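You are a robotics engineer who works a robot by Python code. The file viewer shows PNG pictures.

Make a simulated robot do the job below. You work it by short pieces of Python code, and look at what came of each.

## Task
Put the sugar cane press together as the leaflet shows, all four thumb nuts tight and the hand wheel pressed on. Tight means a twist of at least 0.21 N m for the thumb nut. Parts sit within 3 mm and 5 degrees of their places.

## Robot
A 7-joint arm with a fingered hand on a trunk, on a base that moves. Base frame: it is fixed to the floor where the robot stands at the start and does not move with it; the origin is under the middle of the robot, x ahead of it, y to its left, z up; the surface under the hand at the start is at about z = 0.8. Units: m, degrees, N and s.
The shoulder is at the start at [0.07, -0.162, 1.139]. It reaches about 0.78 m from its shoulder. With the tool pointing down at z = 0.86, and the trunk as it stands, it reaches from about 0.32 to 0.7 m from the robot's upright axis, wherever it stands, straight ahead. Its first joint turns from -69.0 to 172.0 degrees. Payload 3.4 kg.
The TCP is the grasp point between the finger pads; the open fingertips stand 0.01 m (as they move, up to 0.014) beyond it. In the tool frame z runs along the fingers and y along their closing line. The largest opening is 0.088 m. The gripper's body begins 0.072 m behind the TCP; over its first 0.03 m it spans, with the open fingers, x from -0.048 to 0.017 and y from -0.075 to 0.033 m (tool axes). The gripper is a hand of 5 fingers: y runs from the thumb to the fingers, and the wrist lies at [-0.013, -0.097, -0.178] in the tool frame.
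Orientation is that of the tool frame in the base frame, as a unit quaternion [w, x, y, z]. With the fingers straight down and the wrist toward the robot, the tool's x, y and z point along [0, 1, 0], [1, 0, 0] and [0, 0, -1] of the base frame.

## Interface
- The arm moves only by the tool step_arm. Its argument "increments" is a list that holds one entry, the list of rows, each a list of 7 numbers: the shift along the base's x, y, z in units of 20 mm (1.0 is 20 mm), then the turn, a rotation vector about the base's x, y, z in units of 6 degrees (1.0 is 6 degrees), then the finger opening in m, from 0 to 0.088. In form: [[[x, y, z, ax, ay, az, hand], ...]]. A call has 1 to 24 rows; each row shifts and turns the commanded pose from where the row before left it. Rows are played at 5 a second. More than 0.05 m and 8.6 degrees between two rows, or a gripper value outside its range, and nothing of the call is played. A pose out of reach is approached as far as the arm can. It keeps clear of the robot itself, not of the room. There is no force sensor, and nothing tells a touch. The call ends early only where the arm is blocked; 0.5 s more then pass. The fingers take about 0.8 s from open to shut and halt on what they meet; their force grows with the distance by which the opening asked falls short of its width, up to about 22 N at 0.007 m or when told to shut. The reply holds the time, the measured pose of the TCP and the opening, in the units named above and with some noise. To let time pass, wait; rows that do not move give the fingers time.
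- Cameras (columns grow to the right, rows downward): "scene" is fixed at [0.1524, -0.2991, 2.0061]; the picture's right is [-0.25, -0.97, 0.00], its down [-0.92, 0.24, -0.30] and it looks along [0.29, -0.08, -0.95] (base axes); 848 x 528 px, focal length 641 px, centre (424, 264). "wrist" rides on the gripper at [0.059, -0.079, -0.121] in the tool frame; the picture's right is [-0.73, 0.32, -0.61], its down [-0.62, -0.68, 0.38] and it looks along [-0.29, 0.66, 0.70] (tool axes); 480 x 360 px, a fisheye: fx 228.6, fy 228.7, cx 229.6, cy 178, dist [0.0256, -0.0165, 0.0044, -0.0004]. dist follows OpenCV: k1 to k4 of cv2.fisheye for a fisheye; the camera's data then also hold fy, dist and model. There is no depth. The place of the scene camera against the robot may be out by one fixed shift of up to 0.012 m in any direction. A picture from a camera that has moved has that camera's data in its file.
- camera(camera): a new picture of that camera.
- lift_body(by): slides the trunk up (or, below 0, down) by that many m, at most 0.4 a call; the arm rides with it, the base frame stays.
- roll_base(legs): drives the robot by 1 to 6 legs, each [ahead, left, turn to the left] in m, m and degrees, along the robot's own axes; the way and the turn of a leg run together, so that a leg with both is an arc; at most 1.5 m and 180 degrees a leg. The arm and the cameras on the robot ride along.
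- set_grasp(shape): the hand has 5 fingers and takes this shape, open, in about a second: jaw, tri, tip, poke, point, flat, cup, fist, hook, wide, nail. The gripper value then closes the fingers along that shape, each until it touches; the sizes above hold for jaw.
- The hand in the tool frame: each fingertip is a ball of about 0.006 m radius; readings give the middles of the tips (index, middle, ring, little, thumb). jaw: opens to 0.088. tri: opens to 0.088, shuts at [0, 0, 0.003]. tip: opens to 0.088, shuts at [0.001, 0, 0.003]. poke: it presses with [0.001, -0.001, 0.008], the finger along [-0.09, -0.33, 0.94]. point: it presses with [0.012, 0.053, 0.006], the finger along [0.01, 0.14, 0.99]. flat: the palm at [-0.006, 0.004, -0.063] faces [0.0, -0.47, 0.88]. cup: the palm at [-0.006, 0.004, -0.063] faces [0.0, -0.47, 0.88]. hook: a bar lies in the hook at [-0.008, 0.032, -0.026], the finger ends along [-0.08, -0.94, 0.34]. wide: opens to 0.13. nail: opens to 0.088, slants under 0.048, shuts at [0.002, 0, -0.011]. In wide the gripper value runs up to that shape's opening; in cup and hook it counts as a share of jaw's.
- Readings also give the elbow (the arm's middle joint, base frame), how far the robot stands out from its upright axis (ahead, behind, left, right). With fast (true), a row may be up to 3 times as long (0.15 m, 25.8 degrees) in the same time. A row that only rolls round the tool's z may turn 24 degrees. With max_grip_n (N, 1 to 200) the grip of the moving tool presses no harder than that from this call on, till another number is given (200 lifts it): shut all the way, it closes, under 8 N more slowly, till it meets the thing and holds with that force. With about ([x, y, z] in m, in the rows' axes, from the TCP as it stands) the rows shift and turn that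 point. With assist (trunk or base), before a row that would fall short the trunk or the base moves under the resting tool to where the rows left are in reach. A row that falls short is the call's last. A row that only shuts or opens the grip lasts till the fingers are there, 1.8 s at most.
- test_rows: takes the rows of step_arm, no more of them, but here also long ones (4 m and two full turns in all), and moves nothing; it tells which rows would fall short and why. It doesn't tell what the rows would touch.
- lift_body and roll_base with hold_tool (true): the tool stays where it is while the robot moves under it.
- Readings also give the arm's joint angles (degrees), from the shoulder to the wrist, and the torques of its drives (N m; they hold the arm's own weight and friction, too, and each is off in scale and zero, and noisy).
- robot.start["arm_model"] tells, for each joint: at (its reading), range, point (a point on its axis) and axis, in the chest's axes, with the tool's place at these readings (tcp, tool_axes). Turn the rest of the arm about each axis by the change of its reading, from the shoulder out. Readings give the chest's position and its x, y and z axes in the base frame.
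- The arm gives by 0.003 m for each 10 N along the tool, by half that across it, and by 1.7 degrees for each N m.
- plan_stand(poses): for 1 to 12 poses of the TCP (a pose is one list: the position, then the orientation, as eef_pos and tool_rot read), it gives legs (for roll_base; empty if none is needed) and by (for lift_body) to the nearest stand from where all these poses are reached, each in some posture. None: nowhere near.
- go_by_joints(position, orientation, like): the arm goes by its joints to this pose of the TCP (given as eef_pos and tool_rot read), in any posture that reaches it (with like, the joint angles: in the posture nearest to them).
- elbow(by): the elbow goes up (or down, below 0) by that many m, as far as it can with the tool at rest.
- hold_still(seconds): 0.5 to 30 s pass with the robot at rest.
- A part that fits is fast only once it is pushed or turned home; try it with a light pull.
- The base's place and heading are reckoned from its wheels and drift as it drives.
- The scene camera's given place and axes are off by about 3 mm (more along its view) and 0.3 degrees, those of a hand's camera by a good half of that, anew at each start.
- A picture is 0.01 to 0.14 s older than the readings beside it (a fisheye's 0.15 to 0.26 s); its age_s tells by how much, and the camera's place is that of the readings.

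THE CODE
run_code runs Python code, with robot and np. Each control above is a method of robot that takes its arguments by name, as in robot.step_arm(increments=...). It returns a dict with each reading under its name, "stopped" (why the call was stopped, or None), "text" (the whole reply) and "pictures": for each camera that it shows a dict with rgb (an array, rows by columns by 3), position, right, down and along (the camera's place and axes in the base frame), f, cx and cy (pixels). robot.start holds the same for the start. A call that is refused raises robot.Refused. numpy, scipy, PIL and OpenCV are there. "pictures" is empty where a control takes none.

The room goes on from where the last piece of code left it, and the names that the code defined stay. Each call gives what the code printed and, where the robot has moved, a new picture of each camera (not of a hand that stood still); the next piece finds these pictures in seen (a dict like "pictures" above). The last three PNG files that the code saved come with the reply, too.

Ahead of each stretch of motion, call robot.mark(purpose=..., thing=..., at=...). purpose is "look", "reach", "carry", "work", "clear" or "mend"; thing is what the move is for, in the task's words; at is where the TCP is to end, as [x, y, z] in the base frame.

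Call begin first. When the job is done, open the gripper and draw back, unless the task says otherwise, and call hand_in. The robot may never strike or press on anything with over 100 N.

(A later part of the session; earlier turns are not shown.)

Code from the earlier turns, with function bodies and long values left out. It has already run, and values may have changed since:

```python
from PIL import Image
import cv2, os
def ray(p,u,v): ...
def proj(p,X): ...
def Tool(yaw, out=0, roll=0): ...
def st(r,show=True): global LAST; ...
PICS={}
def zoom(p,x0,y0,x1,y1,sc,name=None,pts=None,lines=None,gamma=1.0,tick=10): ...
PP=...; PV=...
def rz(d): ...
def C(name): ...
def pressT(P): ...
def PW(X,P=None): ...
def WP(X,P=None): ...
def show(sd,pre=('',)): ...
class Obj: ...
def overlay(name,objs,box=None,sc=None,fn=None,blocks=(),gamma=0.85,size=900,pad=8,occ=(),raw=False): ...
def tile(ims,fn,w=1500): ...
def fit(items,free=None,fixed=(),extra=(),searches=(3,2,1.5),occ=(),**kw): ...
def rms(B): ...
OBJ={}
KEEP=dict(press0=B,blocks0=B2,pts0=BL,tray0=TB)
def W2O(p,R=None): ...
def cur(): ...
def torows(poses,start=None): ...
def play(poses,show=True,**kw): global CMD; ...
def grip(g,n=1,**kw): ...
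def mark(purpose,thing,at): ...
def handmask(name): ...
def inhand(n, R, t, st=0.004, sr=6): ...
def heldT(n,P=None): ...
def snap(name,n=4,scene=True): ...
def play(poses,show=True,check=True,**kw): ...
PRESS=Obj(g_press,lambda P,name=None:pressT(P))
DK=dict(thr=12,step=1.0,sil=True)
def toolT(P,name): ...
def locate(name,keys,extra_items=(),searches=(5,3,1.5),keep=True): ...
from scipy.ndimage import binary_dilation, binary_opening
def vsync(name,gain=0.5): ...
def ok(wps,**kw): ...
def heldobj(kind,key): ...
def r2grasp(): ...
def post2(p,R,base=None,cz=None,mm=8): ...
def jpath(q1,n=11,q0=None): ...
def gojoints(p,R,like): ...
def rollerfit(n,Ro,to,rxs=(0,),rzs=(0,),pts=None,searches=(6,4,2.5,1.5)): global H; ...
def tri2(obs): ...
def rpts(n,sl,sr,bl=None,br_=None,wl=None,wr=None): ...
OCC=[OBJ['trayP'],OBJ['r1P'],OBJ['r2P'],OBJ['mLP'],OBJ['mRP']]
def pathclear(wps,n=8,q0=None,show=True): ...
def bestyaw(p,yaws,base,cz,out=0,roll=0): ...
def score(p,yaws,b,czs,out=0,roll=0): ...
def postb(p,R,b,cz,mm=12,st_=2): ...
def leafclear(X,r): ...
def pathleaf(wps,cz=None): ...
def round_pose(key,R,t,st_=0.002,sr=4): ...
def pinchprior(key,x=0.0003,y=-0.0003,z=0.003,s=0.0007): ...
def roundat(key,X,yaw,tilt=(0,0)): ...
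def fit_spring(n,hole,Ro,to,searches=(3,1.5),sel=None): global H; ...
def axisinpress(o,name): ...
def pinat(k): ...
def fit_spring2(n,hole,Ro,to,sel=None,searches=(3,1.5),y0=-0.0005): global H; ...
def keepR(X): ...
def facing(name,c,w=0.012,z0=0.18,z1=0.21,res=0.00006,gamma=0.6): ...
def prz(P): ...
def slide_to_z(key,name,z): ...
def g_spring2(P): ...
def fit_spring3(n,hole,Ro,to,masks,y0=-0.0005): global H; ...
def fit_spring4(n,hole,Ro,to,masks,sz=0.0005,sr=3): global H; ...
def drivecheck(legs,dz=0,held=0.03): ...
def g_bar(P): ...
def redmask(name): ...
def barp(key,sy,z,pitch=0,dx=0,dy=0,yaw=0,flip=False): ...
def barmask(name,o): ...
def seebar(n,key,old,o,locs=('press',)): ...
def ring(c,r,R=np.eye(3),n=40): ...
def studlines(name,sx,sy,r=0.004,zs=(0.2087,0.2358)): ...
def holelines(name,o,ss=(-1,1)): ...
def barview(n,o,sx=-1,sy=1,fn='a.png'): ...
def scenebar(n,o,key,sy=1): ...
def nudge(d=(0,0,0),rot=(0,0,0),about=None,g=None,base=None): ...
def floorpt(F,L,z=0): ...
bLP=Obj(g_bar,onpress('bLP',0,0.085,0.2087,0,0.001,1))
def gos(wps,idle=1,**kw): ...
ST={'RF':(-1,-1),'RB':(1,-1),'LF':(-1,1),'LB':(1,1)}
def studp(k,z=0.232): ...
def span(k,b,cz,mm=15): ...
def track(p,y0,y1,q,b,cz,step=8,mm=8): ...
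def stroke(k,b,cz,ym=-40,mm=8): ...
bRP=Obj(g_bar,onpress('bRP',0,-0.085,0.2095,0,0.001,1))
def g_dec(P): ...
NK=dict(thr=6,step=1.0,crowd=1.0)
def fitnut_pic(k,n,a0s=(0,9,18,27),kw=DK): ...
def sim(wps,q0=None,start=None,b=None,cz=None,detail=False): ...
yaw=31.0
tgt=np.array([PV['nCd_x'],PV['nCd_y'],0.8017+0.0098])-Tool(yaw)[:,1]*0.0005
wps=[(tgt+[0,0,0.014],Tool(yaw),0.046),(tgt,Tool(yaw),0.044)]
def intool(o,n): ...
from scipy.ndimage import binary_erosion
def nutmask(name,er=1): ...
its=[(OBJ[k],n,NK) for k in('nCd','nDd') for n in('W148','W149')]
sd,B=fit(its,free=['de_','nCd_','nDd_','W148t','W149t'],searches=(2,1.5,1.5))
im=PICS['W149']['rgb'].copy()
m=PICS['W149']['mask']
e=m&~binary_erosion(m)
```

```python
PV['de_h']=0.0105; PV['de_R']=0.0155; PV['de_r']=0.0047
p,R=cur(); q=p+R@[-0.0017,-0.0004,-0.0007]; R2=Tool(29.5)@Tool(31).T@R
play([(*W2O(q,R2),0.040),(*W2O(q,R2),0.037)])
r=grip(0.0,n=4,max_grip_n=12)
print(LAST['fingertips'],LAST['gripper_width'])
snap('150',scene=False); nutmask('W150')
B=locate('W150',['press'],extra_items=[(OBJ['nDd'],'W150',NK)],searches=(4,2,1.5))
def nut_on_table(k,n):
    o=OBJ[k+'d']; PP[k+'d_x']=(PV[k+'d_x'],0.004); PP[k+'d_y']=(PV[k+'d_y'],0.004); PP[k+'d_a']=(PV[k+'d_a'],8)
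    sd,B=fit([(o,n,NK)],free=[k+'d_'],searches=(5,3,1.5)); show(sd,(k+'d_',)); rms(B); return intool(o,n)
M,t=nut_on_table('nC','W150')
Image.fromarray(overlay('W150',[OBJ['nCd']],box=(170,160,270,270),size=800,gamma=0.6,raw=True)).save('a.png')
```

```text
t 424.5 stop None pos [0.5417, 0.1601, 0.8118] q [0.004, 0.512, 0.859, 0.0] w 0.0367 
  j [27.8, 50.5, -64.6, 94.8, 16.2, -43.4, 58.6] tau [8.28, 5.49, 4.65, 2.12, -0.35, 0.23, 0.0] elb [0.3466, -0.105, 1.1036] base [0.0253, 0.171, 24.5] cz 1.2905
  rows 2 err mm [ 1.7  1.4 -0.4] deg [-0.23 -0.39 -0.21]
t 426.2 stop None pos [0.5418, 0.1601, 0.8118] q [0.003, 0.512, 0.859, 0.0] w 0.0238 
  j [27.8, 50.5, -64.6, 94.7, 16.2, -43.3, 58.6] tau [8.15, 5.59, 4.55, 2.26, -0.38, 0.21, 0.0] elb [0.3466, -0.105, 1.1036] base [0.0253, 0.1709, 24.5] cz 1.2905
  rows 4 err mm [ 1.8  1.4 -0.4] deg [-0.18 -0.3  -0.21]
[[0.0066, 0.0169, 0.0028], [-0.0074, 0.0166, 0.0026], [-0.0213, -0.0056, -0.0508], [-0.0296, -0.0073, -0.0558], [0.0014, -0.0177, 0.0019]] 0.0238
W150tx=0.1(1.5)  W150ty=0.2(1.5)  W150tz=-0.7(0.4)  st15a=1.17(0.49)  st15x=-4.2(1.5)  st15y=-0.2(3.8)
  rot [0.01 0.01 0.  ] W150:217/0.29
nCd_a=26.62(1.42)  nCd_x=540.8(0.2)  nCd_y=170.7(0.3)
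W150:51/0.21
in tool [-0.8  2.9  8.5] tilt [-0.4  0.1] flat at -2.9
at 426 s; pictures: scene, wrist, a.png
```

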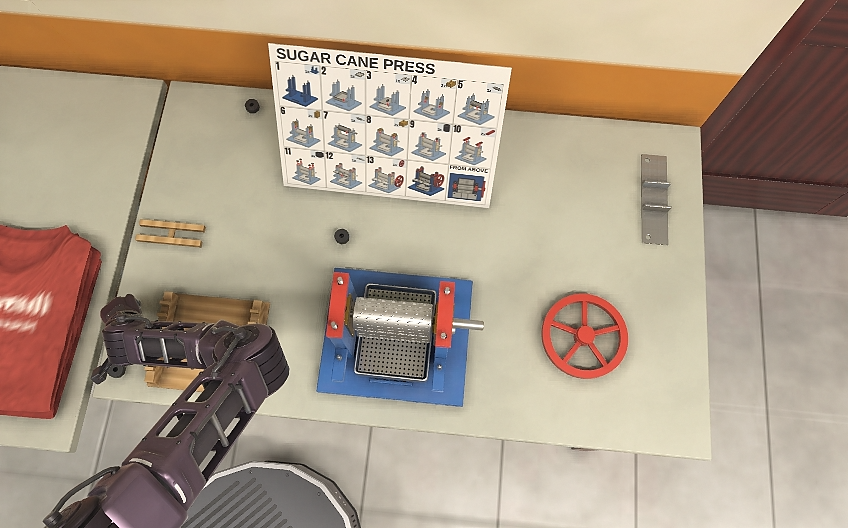

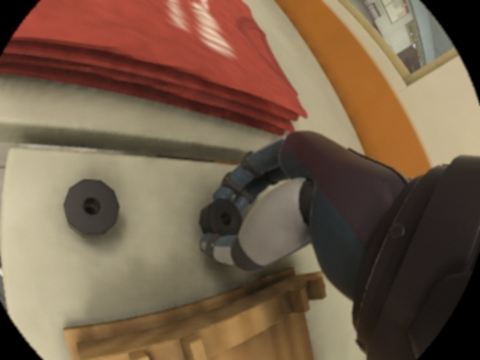

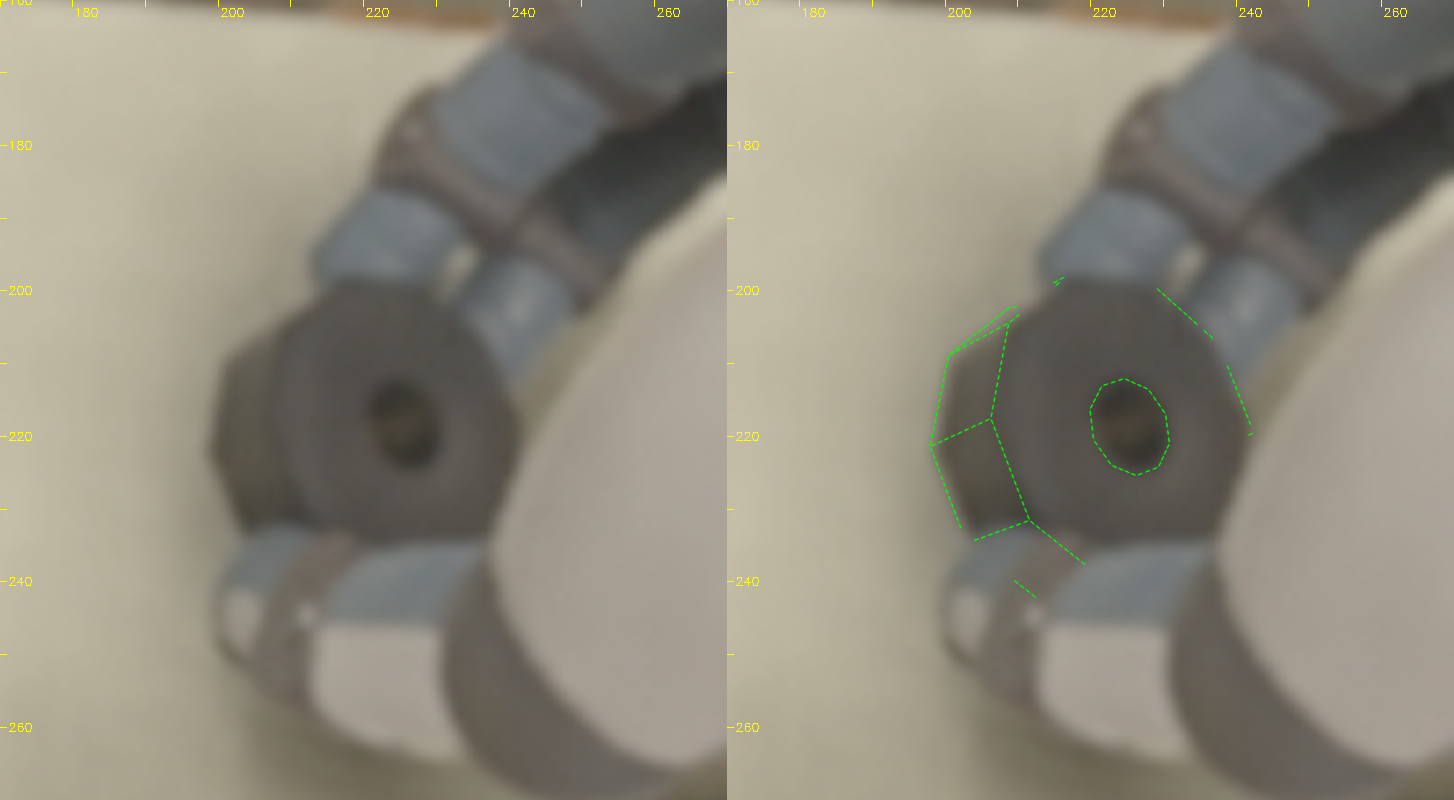

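```python
hn=Obj(g_dec,inhand('hn1',M,t,0.001,2))
def rowsfor(wps):
    return torows([(*W2O(w[0],w[1]),w[2] if len(w)>2 else 0.0) for w in wps])
def testw(wps):
    t=robot.test_rows(increments=[rowsfor(wps)])['text']; return t
p,R=cur()
def carryw(k,y,y0=29.5): return [(p+[0,0,0.12],R),(PW([0,0.22,0.29]),Tool((y0+y)/2)),(studp(k,0.28),Tool(y)),(studp(k,0.24),Tool(y))]
print(testw(carryw('LF',40)+[(studp('LF',0.24),Tool(y)) for y in range(25,-200,-15)]))
```

```text
every row is in reach
fingertips at the last pose, as now bent (base frame): [[0.371, -0.227, 1.039], [0.372, -0.213, 1.039], [0.396, -0.202, 1.093], [0.398, -0.193, 1.098], [0.406, -0.225, 1.04]]
at 426 s; pictures: scene, wrist
```

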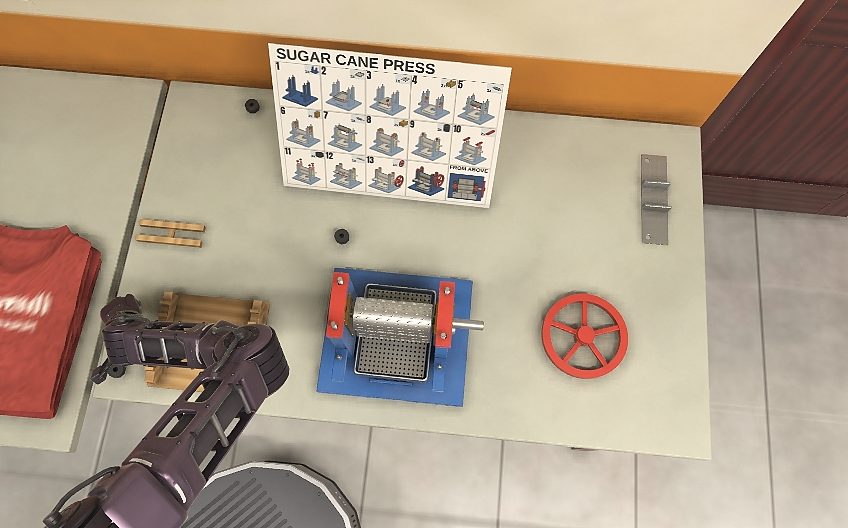

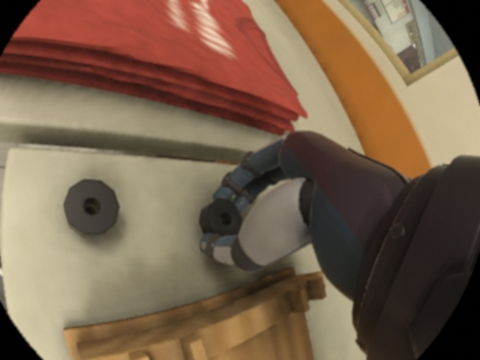

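```python
import re
def firstshort(t):
    if t.startswith('every row'): return None
    return t.split('\n')[0][:230]
for k in ST:
    for y in(70,40,10,-20):
        a=testw(carryw(k,y)+[(studp(k,0.24),Tool(yy)) for yy in range(y-15,y-301,-15)])
        c=testw(carryw(k,y)+[(studp(k,0.24),Tool(yy)) for yy in range(y+15,y+151,15)])
        print(k,y,'cw:',firstshort(a),'\n      ccw:',firstshort(c))
```

```text
RF 70 cw: would fall short: row 3, 4, 5, 23, 24 (row 3: joint 5, 6 at its end (1 is at the shoulder); short by 0.042 m and 3.0 degrees; no clear posture reaches the last pose from here; it does with the base -0.071 m ahead and -0.071 to the 
      ccw: would fall short: row 3, 4, 5, 6, 7, 8, 9, 10, 11, 12, 13, 14 (row 3: joint 5, 6 at its end (1 is at the shoulder); short by 0.042 m and 3.0 degrees; another posture of the arm reaches the last pose; with assist the robot looks fo
RF 40 cw: would fall short: row 21, 22, 23, 24 (row 21: joint 5, 6 at its end (1 is at the shoulder); short by 0.001 m and 17.0 degrees; no clear posture reaches the last pose from here; it does with the base -0.071 m ahead and -0.071 to th 
      ccw: would fall short: row 6, 7, 8, 9, 10, 11, 12, 13, 14 (row 6: joint 5, 6 at its end (1 is at the shoulder); short by 0.001 m and 12.0 degrees; another posture of the arm reaches the last pose; with assist the robot looks for a plac
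RF 10 cw: would fall short: row 19, 20, 21, 22, 23, 24 (row 19: joint 5, 6 at its end (1 is at the shoulder); short by 0.001 m and 17.0 degrees; no clear posture reaches the last pose from here; it does with the base -0.071 m ahead and -0.0 
      ccw: would fall short: row 8, 9, 10, 11, 12, 13, 14 (row 8: joint 6 at its end (1 is at the shoulder); short by 0.002 m and 10.0 degrees; another posture of the arm reaches the last pose; with assist the robot looks for a place from wh
RF -20 cw: would fall short: row 17, 18, 19, 20, 21, 22, 23, 24 (row 17: joint 5, 6 at its end (1 is at the shoulder); short by 0.001 m and 17.0 degrees; another posture of the arm reaches the last pose; with assist the robot looks for a pla 
      ccw: would fall short: row 10, 11, 12, 13, 14 (row 10: joint 6 at its end (1 is at the shoulder); short by 0.002 m and 9.0 degrees; no clear posture reaches the last pose from here; it does with the base -0.071 m ahead and -0.071 to th
RB 70 cw: would fall short: row 3, 4, 5, 6, 21, 22, 23, 24 (row 3: joint 5, 6 at its end (1 is at the shoulder); short by 0.071 m and 5.0 degrees; no clear posture reaches the last pose from here; it does with the base 0.0 m ahead and -0.2  
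      ccw: would fall short: row 3, 4, 5, 6, 7, 8, 9, 10, 11, 12, 13, 14 (row 3: joint 5, 6 at its end (1 is at the shoulder); short by 0.071 m and 5.0 degrees; another posture of the arm reaches the last pose; with assist the robot looks fo
RB 40 cw: would fall short: row 19, 20, 21, 22, 23, 24 (row 19: joint 5, 6 at its end (1 is at the shoulder); short by 0.002 m and 12.0 degrees; no clear posture reaches the last pose from here; it does with the base -0.141 m ahead and -0.1 
      ccw: would fall short: row 5, 6, 7, 8, 9, 10, 11, 12, 13, 14 (row 5: joint 5, 6 at its end (1 is at the shoulder); short by 0.001 m and 12.0 degrees; another posture of the arm reaches the last pose; with assist the robot looks for a p
RB 10 cw: would fall short: row 17, 18, 19, 20, 21, 22, 23, 24 (row 17: joint 5, 6 at its end (1 is at the shoulder); short by 0.001 m and 12.0 degrees; no clear posture reaches the last pose from here; it does with the base -0.071 m ahead  
      ccw: would fall short: row 7, 8, 9, 10, 11, 12, 13, 14 (row 7: joint 6 at its end (1 is at the shoulder); short by 0.0 m and 14.0 degrees; no clear posture reaches the last pose from here; it does with the base 0.0 m ahead and -0.1 to 
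RB -20 cw: would fall short: row 15, 16, 17, 18, 19, 20, 21, 22, 23, 24 (row 15: joint 6 at its end (1 is at the shoulder); short by 0.001 m and 13.0 degrees; another posture of the arm reaches the last pose; with assist the robot looks for  
      ccw: would fall short: row 9, 10, 11, 12, 13, 14 (row 9: joint 6 at its end (1 is at the shoulder); short by 0.001 m and 11.0 degrees; no clear posture reaches the last pose from here; it does with the base 0.0 m ahead and -0.2 to the 
LF 70 cw: would fall short: row 23, 24 (row 23: joint 5, 7 at its end (1 is at the shoulder); short by 0.002 m and 12.0 degrees; another posture of the arm reaches the last pose; with assist the robot looks for a place from which the rows a 
      ccw: None
LF 40 cw: would fall short: row 21, 22, 23, 24 (row 21: joint 5, 7 at its end (1 is at the shoulder); short by 0.003 m and 12.0 degrees; another posture of the arm reaches the last pose; with assist the robot looks for a place from which th 
      ccw: None
LF 10 cw: would fall short: row 19, 20, 21, 22, 23, 24 (row 19: joint 5, 7 at its end (1 is at the shoulder); short by 0.002 m and 12.0 degrees; another posture of the arm reaches the last pose; with assist the robot looks for a place from  
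      ccw: None
LF -20 cw: would fall short: row 17, 18, 19, 20, 21, 22, 23, 24 (row 17: joint 5, 7 at its end (1 is at the shoulder); short by 0.002 m and 12.0 degrees; another posture of the arm reaches the last pose; with assist the robot looks for a pla 
      ccw: None
LB 70 cw: would fall short: row 22, 23, 24 (row 22: joint 5, 6 at its end (1 is at the shoulder); short by 0.001 m and 6.0 degrees; no clear posture reaches the last pose from here; it does with the base 0.1 m ahead and 0.0 to the left; it  
      ccw: would fall short: row 7, 8, 9, 10, 11, 12 (row 7: joint 6 at its end (1 is at the shoulder); short by 0.002 m and 8.0 degrees; another posture of the arm reaches the last pose; with assist the robot looks for a place from which th
LB 40 cw: would fall short: row 20, 21, 22, 23, 24 (row 20: joint 5, 6 at its end (1 is at the shoulder); short by 0.002 m and 6.0 degrees; another posture of the arm reaches the last pose; with assist the robot looks for a place from which 
      ccw: would fall short: row 9, 10, 11, 12, 13, 14 (row 9: joint 6 at its end (1 is at the shoulder); short by 0.002 m and 8.0 degrees; another posture of the arm reaches the last pose; with assist the robot looks for a place from which 
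LB 10 cw: would fall short: row 18, 19, 20, 21, 22, 23, 24 (row 18: joint 5, 6 at its end (1 is at the shoulder); short by 0.001 m and 6.0 degrees; another posture of the arm reaches the last pose; with assist the robot looks for a place fr 
      ccw: would fall short: row 11, 12, 13, 14 (row 11: joint 6 at its end (1 is at the shoulder); short by 0.001 m and 11.0 degrees; the last pose is in reach with the trunk moved by 0.05 m; with assist the robot looks for a place from whi
LB -20 cw: would fall short: row 16, 17, 18, 19, 20, 21, 22, 23, 24 (row 16: joint 5, 6 at its end (1 is at the shoulder); short by 0.001 m and 6.0 degrees; another posture of the arm reaches the last pose; with assist the robot looks for a  
      ccw: would fall short: row 13, 14 (row 13: joint 6 at its end (1 is at the shoulder); short by 0.001 m and 11.0 degrees; no clear posture reaches the last pose from here; it does with the base 0.1 m ahead and 0.0 to the left; it does w
at 426 s; pictures: scene, wrist
```

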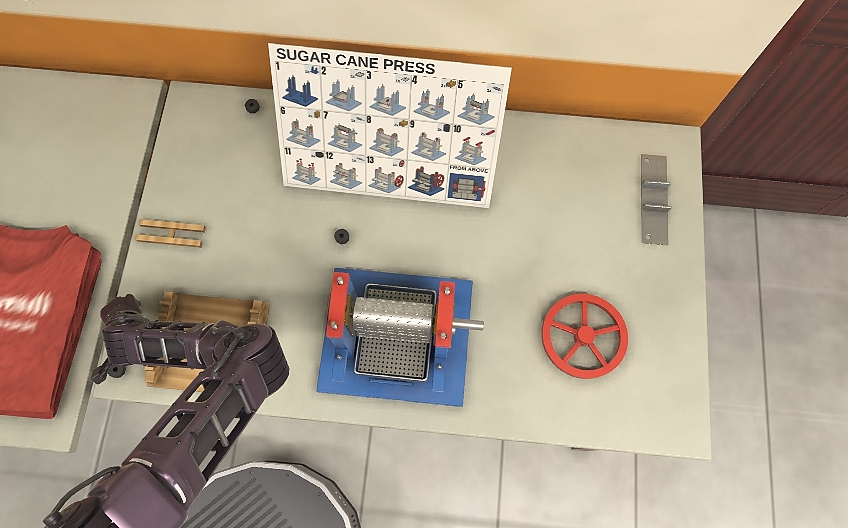

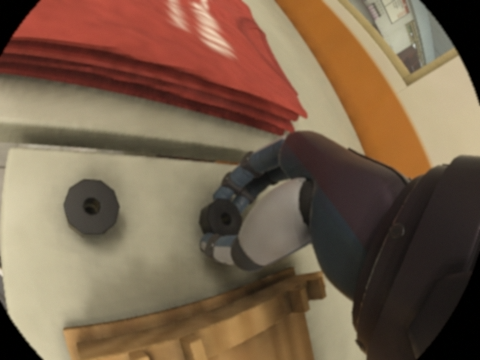

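```python
mark('carry','thumb nut',studp('LF',0.243))
p,R=cur()
gos([(p+[0,0,0.010],R,0.0),(p+[0,0,0.05],R,0.0)],v=0.015,v0=0.004,idle=0)
print(LAST['fingertips'],LAST['gripper_width'])
snap('151',scene=False); nutmask('W151')
def seenut(n,key,old,st_=0.0008,sr=2.5,sz=0.0004,srz=4):
    name='W'+n; nutmask(name); Rh,th=heldT(old); hn.pose=inhand(key,Rh,th,st_,sr); PP[key+'_tz']=(0,sz); PP[key+'_rz']=(0,srz)
    sd,B=fit([(hn,name,NK)],free=[key+'_t',key+'_r'],searches=(3,2,1.5)); show(sd,(key,)); rms(B)
    M,t=heldT(key); print(' in hand',(t*1e3).round(1),'tilt',np.degrees(M[:2,2]).round(1))
seenut('151','hn2','hn1')
Image.fromarray(overlay('W151',[hn],box=(185,185,255,255),size=700,gamma=0.6,raw=True)).save('a.png')
```

```text
t 427.4 stop None pos [0.5401, 0.159, 0.8639] q [0.004, 0.512, 0.859, -0.001] w 0.0237 
  j [30.4, 55.5, -62.9, 105.0, 21.2, -50.5, 57.5] tau [8.68, 5.95, 5.1, 2.02, -0.31, 0.29, -0.02] elb [0.3556, -0.1206, 1.1258] base [0.0253, 0.171, 24.5] cz 1.2904
  rows 4 err mm [0.1 0.3 1.7] deg [-0.33 -0.34 -0.21]
[[0.0066, 0.0169, 0.0028], [-0.0074, 0.0166, 0.0026], [-0.021, -0.0037, -0.0555], [-0.031, -0.005, -0.0607], [0.0014, -0.0177, 0.0019]] 0.0237
hn2_rx=0.02(1.95)  hn2_ry=-0.91(1.59)  hn2_rz=-0.41(1.27)  hn2_tx=0.1(0.4)  hn2_ty=-0.0(0.3)  hn2_tz=0.0(0.4)
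W151:42/0.22
 in hand [-0.8  3.   8.5] tilt [-0.3 -0.8]
at 427 s; pictures: scene, wrist, a.png
```

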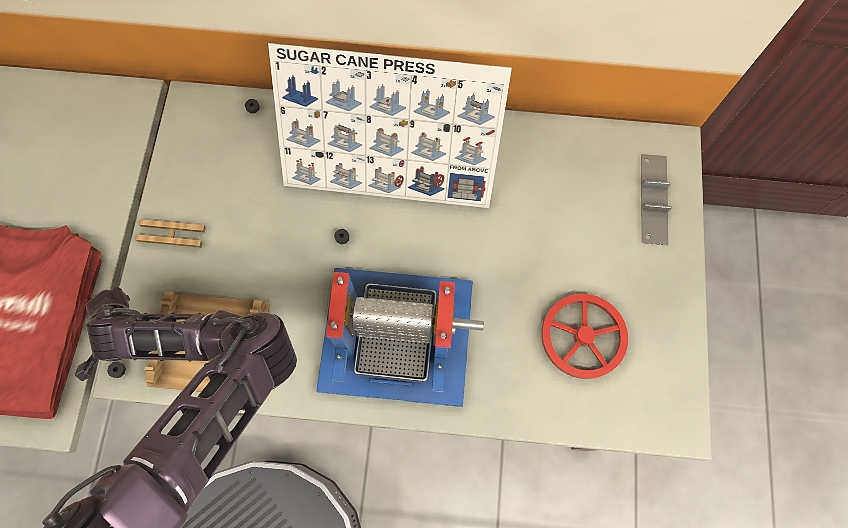

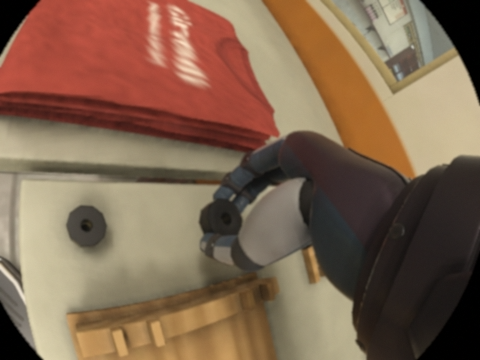

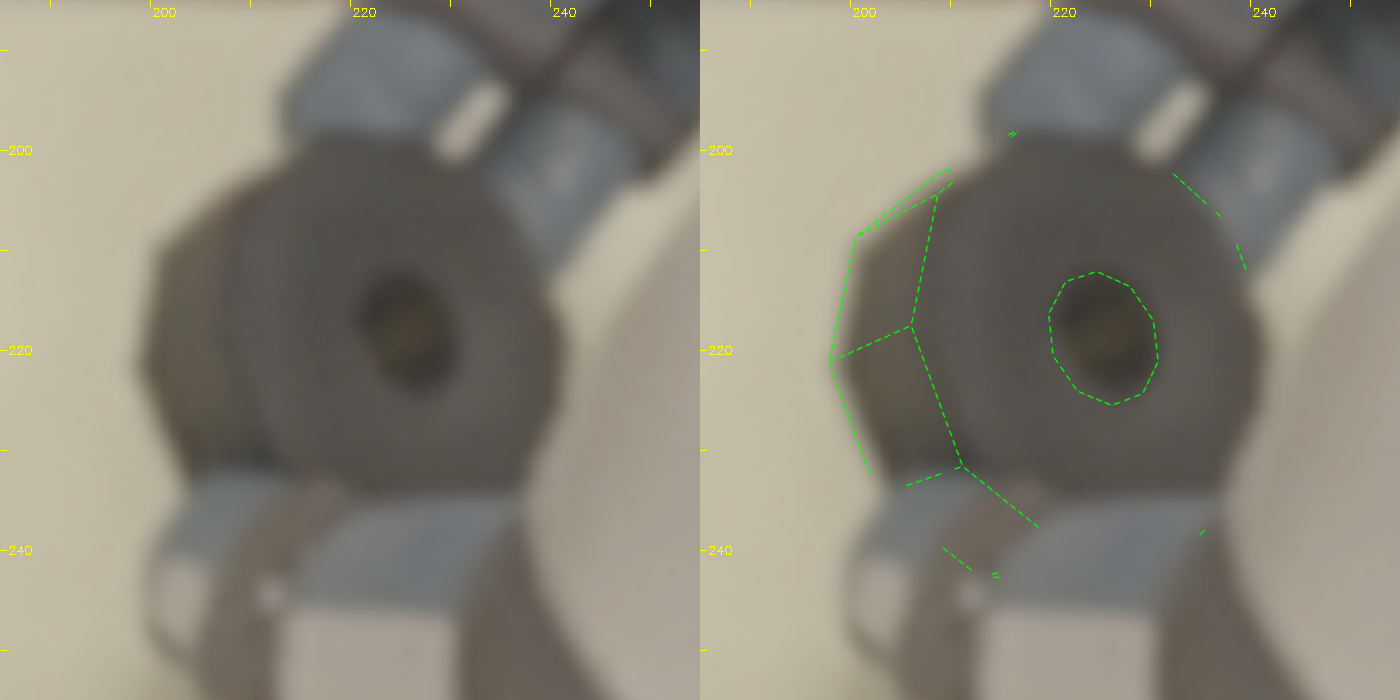

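```python
def nutpose(key,k,z,yaw,dx=0,dy=0,level=False):
    M,t=heldT(key); R=Tool(yaw)
    X=PW([ST[k][0]*0.0361+dx,ST[k][1]*0.085+dy,z]); return X-R@t,R
p,R=cur(); H,RH=nutpose('hn2','LF',0.245,70)
wps=[(p+[-0.02,-0.05,0.10],Tool(33),0.0),(PW([-0.036,0.22,0.285]),Tool(52),0.0),(H+[0,0,0.035],Tool(68),0.0),(H+[0,0,0.008],RH,0.0),(H,RH,0.0)]
print(ok(wps),sim(wps))
print(firstshort(testw(wps+[(H,Tool(y)) for y in range(55,-200,-15)])))
```

```text
(True, 'every row is in reach') (array([ 73.3903, 125.1732, -99.1676,  93.4685, 139.4998, -65.0817, -95.747 ]), {'m': 13, 'c': 85, 'e': 0, 'l': 74})
None
at 427 s; pictures: scene, wrist
```

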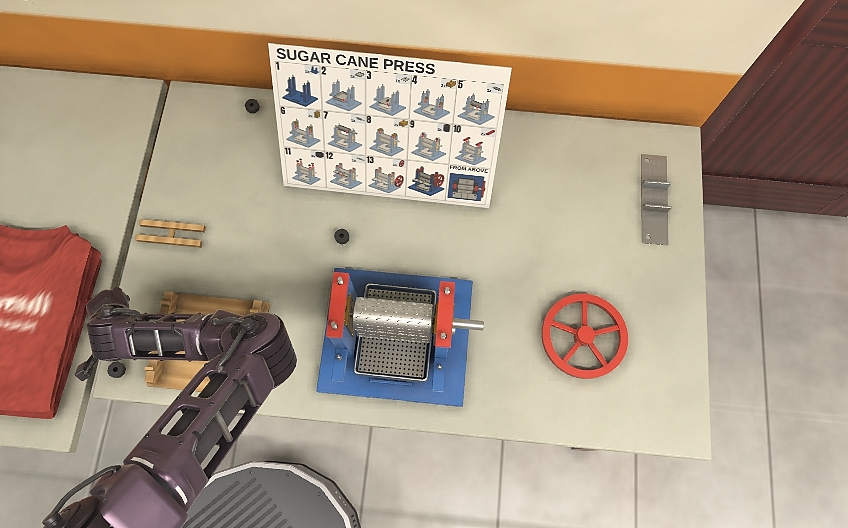

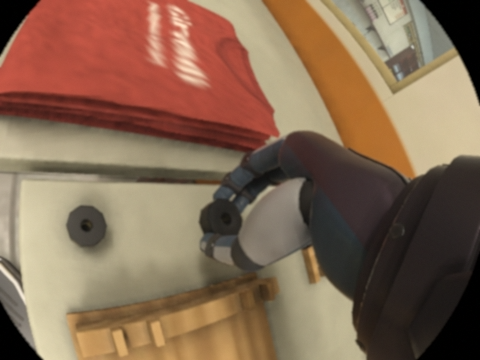

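```python
gos(wps,v=0.035,vend=0.007)
print(LAST['fingertips'],LAST['gripper_width'])
snap('152'); seenut('152','hn3','hn2')
def addnutmask(n,o=None):
    o=o or hn; name='W'+n; handmask(name); R,t=o.pose(PV,name); X=np.vstack([ring([0,0,z],0.0175,n=20) for z in(-0.001,0.012)])@R.T+t
    u=proj(C(name),X).astype(np.float32); m=np.zeros((360,480),np.uint8); cv2.fillConvexPoly(m,cv2.convexHull(u).round().astype(np.int32),1); PICS[name]['mask']=PICS[name]['mask']|(m>0)
OCC+=[bLP,bRP]
addnutmask('152'); KEEP.pop('locW150',None)
B=locate('W152',['press'],searches=(10,6,3,1.5))
def nutrep(n,k,o=None):
    o=o or hn; R,t=o.pose(PV,'W'+n); x=WP(t)*1e3; print(' nut bottom: off stud',(x[:2]-[ST[k][0]*36.1,ST[k][1]*85]).round(1),'z',x[2].round(1),'tilt',np.degrees((pressT(PV)[0].T@R)[:2,2]).round(1))
nutrep('152','LF')
Image.fromarray(overlay('W152',[hn,PRESS,bLP],box=(130,130,330,330),size=1000,gamma=0.7)).save('a.png')
```

```text
t 432.1 stop None pos [0.3863, -0.2217, 1.0551] q [0.003, 0.186, 0.982, 0.0] w 0.0233 
  j [72.4, 126.1, -98.1, 96.8, 139.0, -63.1, -94.2] tau [-2.61, 3.67, 5.07, -0.85, 0.4, 0.0, 0.02] elb [0.1247, -0.2524, 1.3343] base [0.0253, 0.1709, 24.5] cz 1.2895
  rows 18 err mm [-0.1  4.4 -0.1] deg [-0.06 -0.34 -0.28]
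[[0.0066, 0.0169, 0.0028], [-0.0074, 0.0166, 0.0026], [-0.021, -0.0037, -0.0555], [-0.031, -0.005, -0.0607], [0.0012, -0.0171, 0.0018]] 0.0233
hn3_rx=0.26(1.92)  hn3_ry=0.70(1.62)  hn3_rz=0.70(1.88)  hn3_tx=0.0(0.4)  hn3_ty=-0.5(0.4)  hn3_tz=0.0(0.4)
W152:34/0.18
 in hand [-1.3  3.   8.5] tilt [-0.6 -0.1]
W152tx=-0.0(1.5)  W152ty=0.1(1.5)  W152tz=-0.3(0.5)  st15a=1.22(0.15)  st15x=-5.5(1.8)  st15y=-0.9(1.7)
  rot [0.01 0.01 0.  ] W152:267/0.30
 nut bottom: off stud [-0.4  2.5] z 243.3 tilt [ 0.3 -0.1]
at 432 s; pictures: scene, wrist, a.png
```

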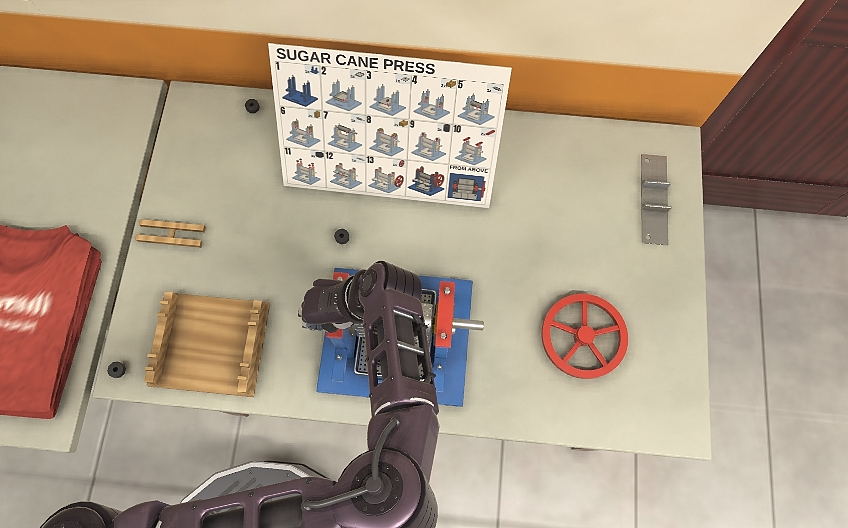

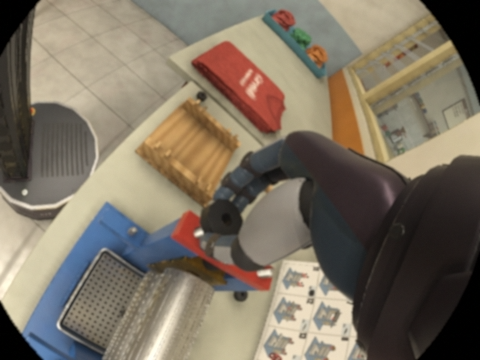

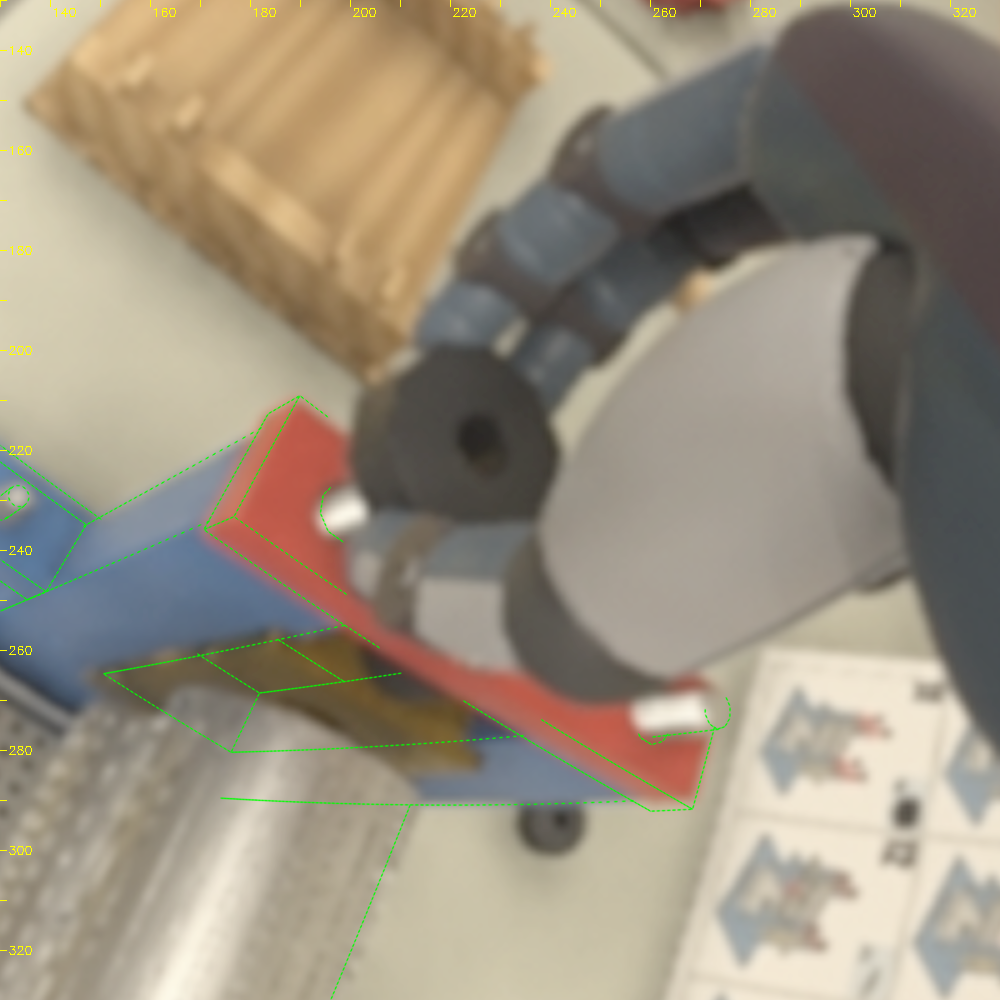

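```python
def holepx(n,c=(225.3,218.3),r=9):
    g=cv2.GaussianBlur(PICS['W'+n]['rgb'].astype(np.float32),(0,0),0.6).mean(2); yy,xx=np.mgrid[:360,:480]
    for it in range(3):
        d=np.hypot((xx-c[0])/0.85,yy-c[1]); ringv=np.median(g[(d>r-1)&(d<r+2)]); w=np.clip((ringv-g)/(0.25*ringv),0,1)*(d<r); w[w<0.3]=0
        c=((w*xx).sum()/w.sum(),(w*yy).sum()/w.sum())
    return np.array(c),w.sum()
def px2tool(u,z):
    c=C('W152'); R,t=toolT(PV,'W152'); d=R.T@ray(c,*u); o=R.T@(c['position']-t); return o+d*(z-o[2])/d[2]
for n in('150','151','152'): u,a=holepx(n); print(n,u.round(2),round(a),(px2tool(u,-0.002)*1e3).round(1))
Mn=heldT('hn1')[0]; hn.pose=inhand('hn4',Mn,np.array([-0.0005,0.0025,0.0083]),0.001,2); nutrep('152','LF')
w=nudge((0.8,-1.3,-5.0))
gos([w],v=0.0025,v0=0.0025)
snap('153',scene=False); addnutmask('153'); locate('W153',['press']); nutrep('153','LF'); print(holepx('153'))
def nutview(n,k,fn='a.png'):
    name='W'+n; R,t=hn.pose(PV,name); ls=studlines(name,*ST[k],zs=(0.221,0.2365))+[(proj(C(name),ring([0,0,z],0.0046)@R.T+t),(0,255,255)) for z in(0,0.0105)]
    tile([zoom(PICS[name],175,185,255,255,9,gamma=0.6),zoom(PICS[name],175,185,255,255,9,gamma=0.6,lines=ls)],fn)
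nutview('153','LF')
```

```text
150 [225.23 217.85] 120 [-0.5  3.3 -2. ]
151 [225.47 217.56] 110 [-0.6  3.6 -2. ]
152 [226.85 217.87] 116 [-1.6  4.1 -2. ]
 nut bottom: off stud [-1.2  2. ] z 243.5 tilt [0.  0.1]
t 433.4 stop None pos [0.3865, -0.2243, 1.0498] q [0.002, 0.186, 0.983, -0.001] w 0.0224 
  j [72.9, 125.6, -99.2, 95.9, 139.0, -62.9, -95.0] tau [-2.13, 3.6, 4.94, -1.25, 0.21, -0.14, -0.06] elb [0.129, -0.2551, 1.3334] base [0.0253, 0.171, 24.5] cz 1.2895
  rows 4 err mm [-0.2  3.3 -0.4] deg [-0.15 -0.2  -0.26]
W153tx=-0.6(0.4)  W153ty=-0.0(0.4)  W153tz=-1.4(0.5)
  rot [ 0.01  0.02 -0.02] W153:241/0.26
 nut bottom: off stud [-0.6  0.7] z 238.9 tilt [-0.1  0. ]
(array([227.0636, 219.3478]), np.float32(125.93532))
at 433 s; pictures: scene, wrist, a.png
```

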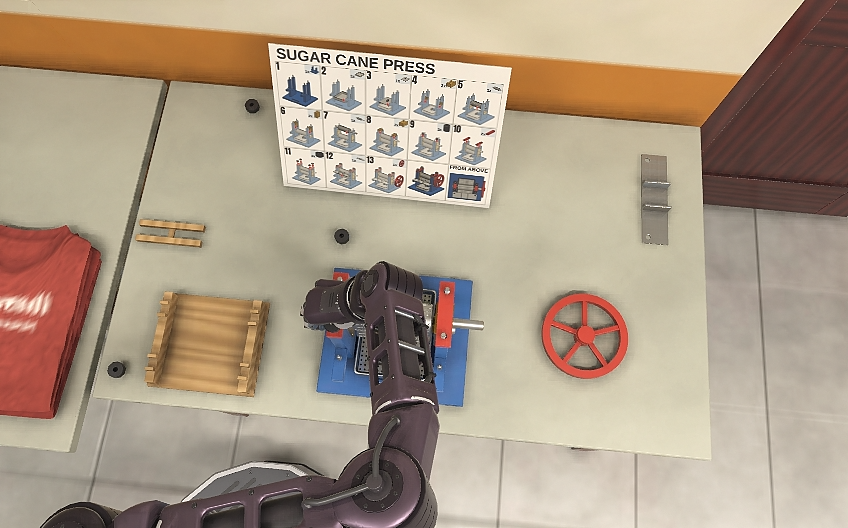

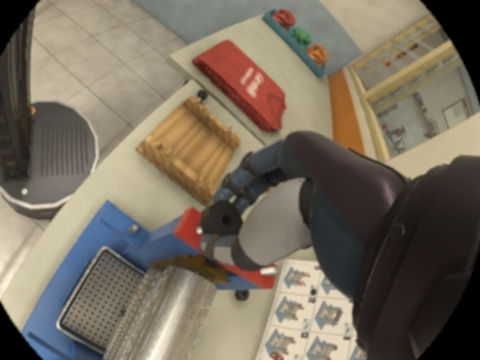

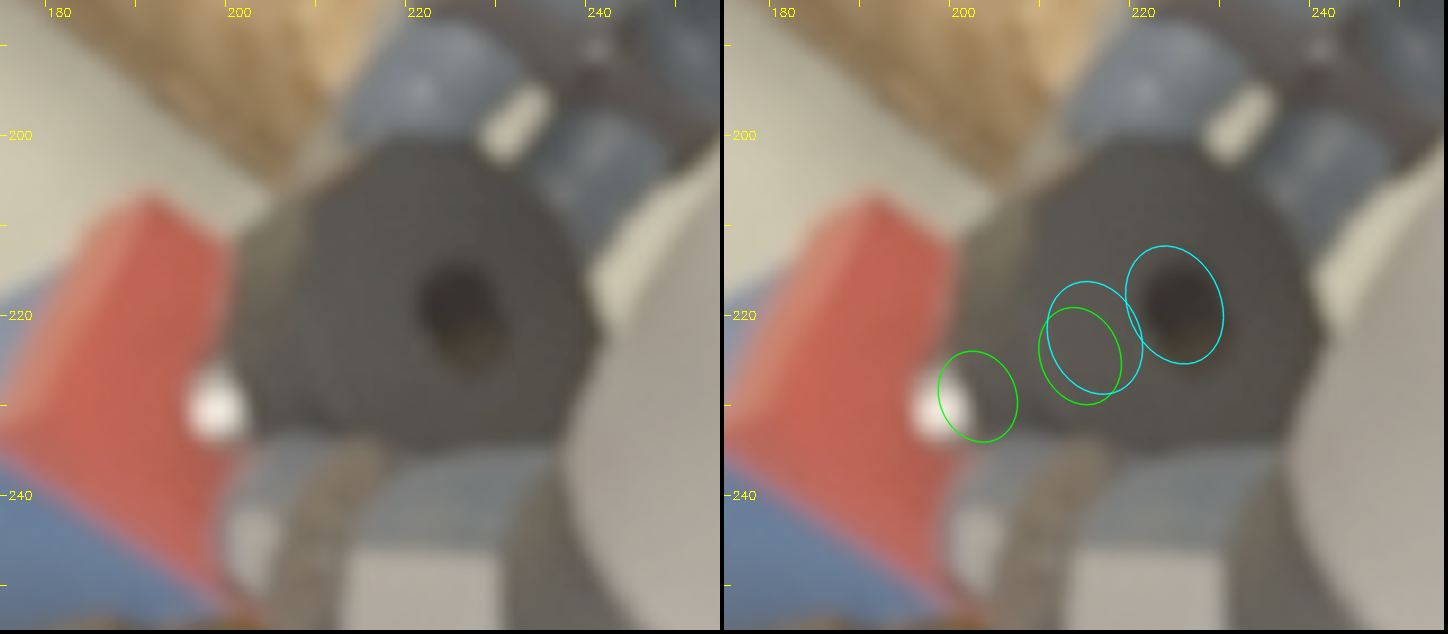

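```python
mark('work','thumb nut',studp('LF',0.2295))
hn.pose=inhand('hn5',Mn,np.array([-0.0016,0.0019,0.0083]),0.001,2)
w=nudge((-0.3,0,-4.5))
gos([w],v=0.0015,v0=0.0015)
print(LAST['fingertips'],LAST['gripper_width'])
snap('154',scene=False); addnutmask('154'); locate('W154',['press']); nutrep('154','LF'); print(holepx('154'))
nutview('154','LF')
```

```text
t 434.2 stop None pos [0.386, -0.2262, 1.0475] q [0.005, 0.186, 0.983, 0.002] w 0.0227 
  j [73.3, 125.5, -99.7, 95.4, 139.2, -63.0, -95.5] tau [-2.95, 2.79, 2.89, -1.34, -0.57, -0.09, -0.11] elb [0.1285, -0.2531, 1.3297] base [0.0253, 0.171, 24.5] cz 1.2889
  rows 4 err mm [-0.4  1.3  1.8] deg [ 0.12 -0.61 -0.26]
[[0.0072, 0.0161, 0.0033], [-0.0076, 0.0153, 0.0028], [-0.021, -0.0037, -0.0555], [-0.0309, -0.0044, -0.0596], [0.0005, -0.0179, 0.0014]] 0.0227
W154tx=1.6(0.4)  W154ty=-0.4(0.4)  W154tz=-1.1(0.4)
  rot [ 0.02 -0.    0.02] W154:248/0.27
 nut bottom: off stud [ 0.6 -0.6] z 237.7 tilt [-0.1 -0.1]
(array([228.2271, 219.1079]), np.float32(124.62741))
at 434 s; pictures: scene, wrist, a.png
```

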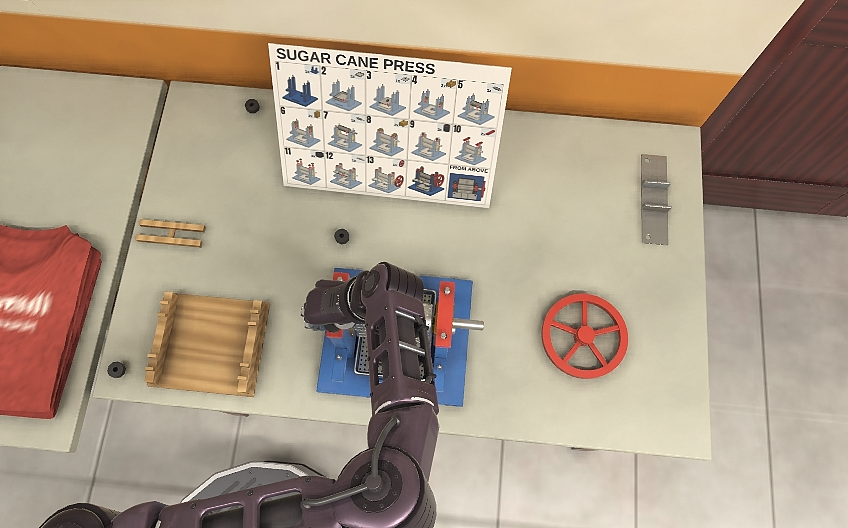

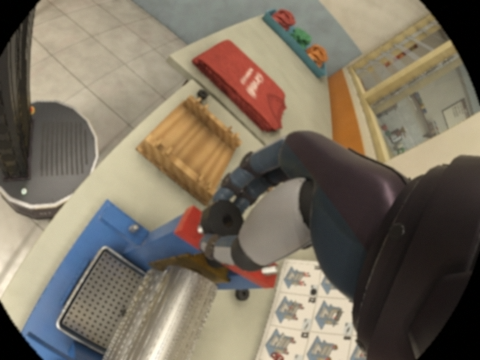

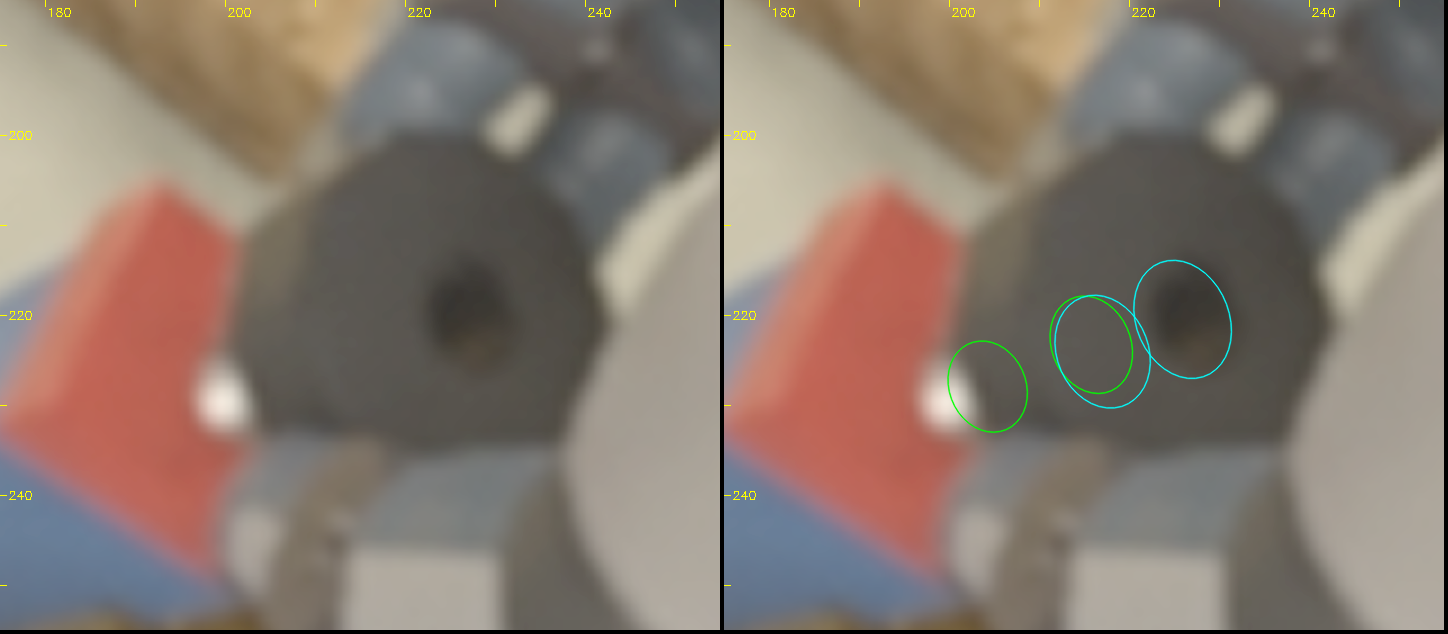

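```python
def yawof(R): return np.degrees(np.arctan2(R[1,1],R[0,1]))
def turn(dyaw,off=(0,0),dz=0,step=9,g=None,idle=1,ease=True,**kw):
    p,R=cur(); c=p+R@np.array([off[0],off[1],0])*1e-3; g=CMD[2] if g is None else g
    n=int(np.ceil(abs(dyaw)/step)); ss=np.arange(1,n+1)/n
    if ease and n>=4:
        w=np.ones(n+1); w[0]=w[-1]=0.5; ss=np.cumsum(w)/w.sum()
    ps=[]
    for s in ss:
        Q=rz(dyaw*s); ps.append((*W2O(c+Q@(p-c)+[0,0,dz*1e-3*s],Q@R),g))
    return play(ps+[ps[-1]]*idle,**kw)
TAU=[]
r=turn(-72,off=(-1.8,2.3),dz=0.5,step=8)
print(LAST['fingertips'],LAST['gripper_width'])
snap('155'); addnutmask('155'); locate('W155',['press']); nutrep('155','LF'); print(holepx('155'))
nutview('155','LF')
```

```text
t 436.6 stop None pos [0.386, -0.222, 1.048] q [0.002, 0.727, 0.687, -0.002] w 0.0224 
  j [33.6, 134.3, -96.6, 125.3, 139.9, 9.5, -31.2] tau [-1.51, 8.21, 2.44, -0.46, -0.2, 0.12, 0.04] elb [0.1533, -0.2108, 1.4499] base [0.0253, 0.171, 24.5] cz 1.2917
  rows 11 err mm [-0.7  2.1  1.8] deg [-0.32  0.01 -0.07]
[[0.0076, 0.0148, 0.003], [-0.0076, 0.0153, 0.0028], [-0.021, -0.0037, -0.0555], [-0.0309, -0.0044, -0.0596], [0.0005, -0.0179, 0.0014]] 0.0224
W155tx=2.6(0.4)  W155ty=-2.3(0.4)  W155tz=-0.5(0.4)
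  rot [-0.08  0.14  0.22] W155:428/0.65
 nut bottom: off stud [ 1.8 -1.9] z 237.4 tilt [ 0.1 -0.1]
(array([228.5184, 220.4694]), np.float32(105.87036))
at 437 s; pictures: scene, wrist, a.png
```

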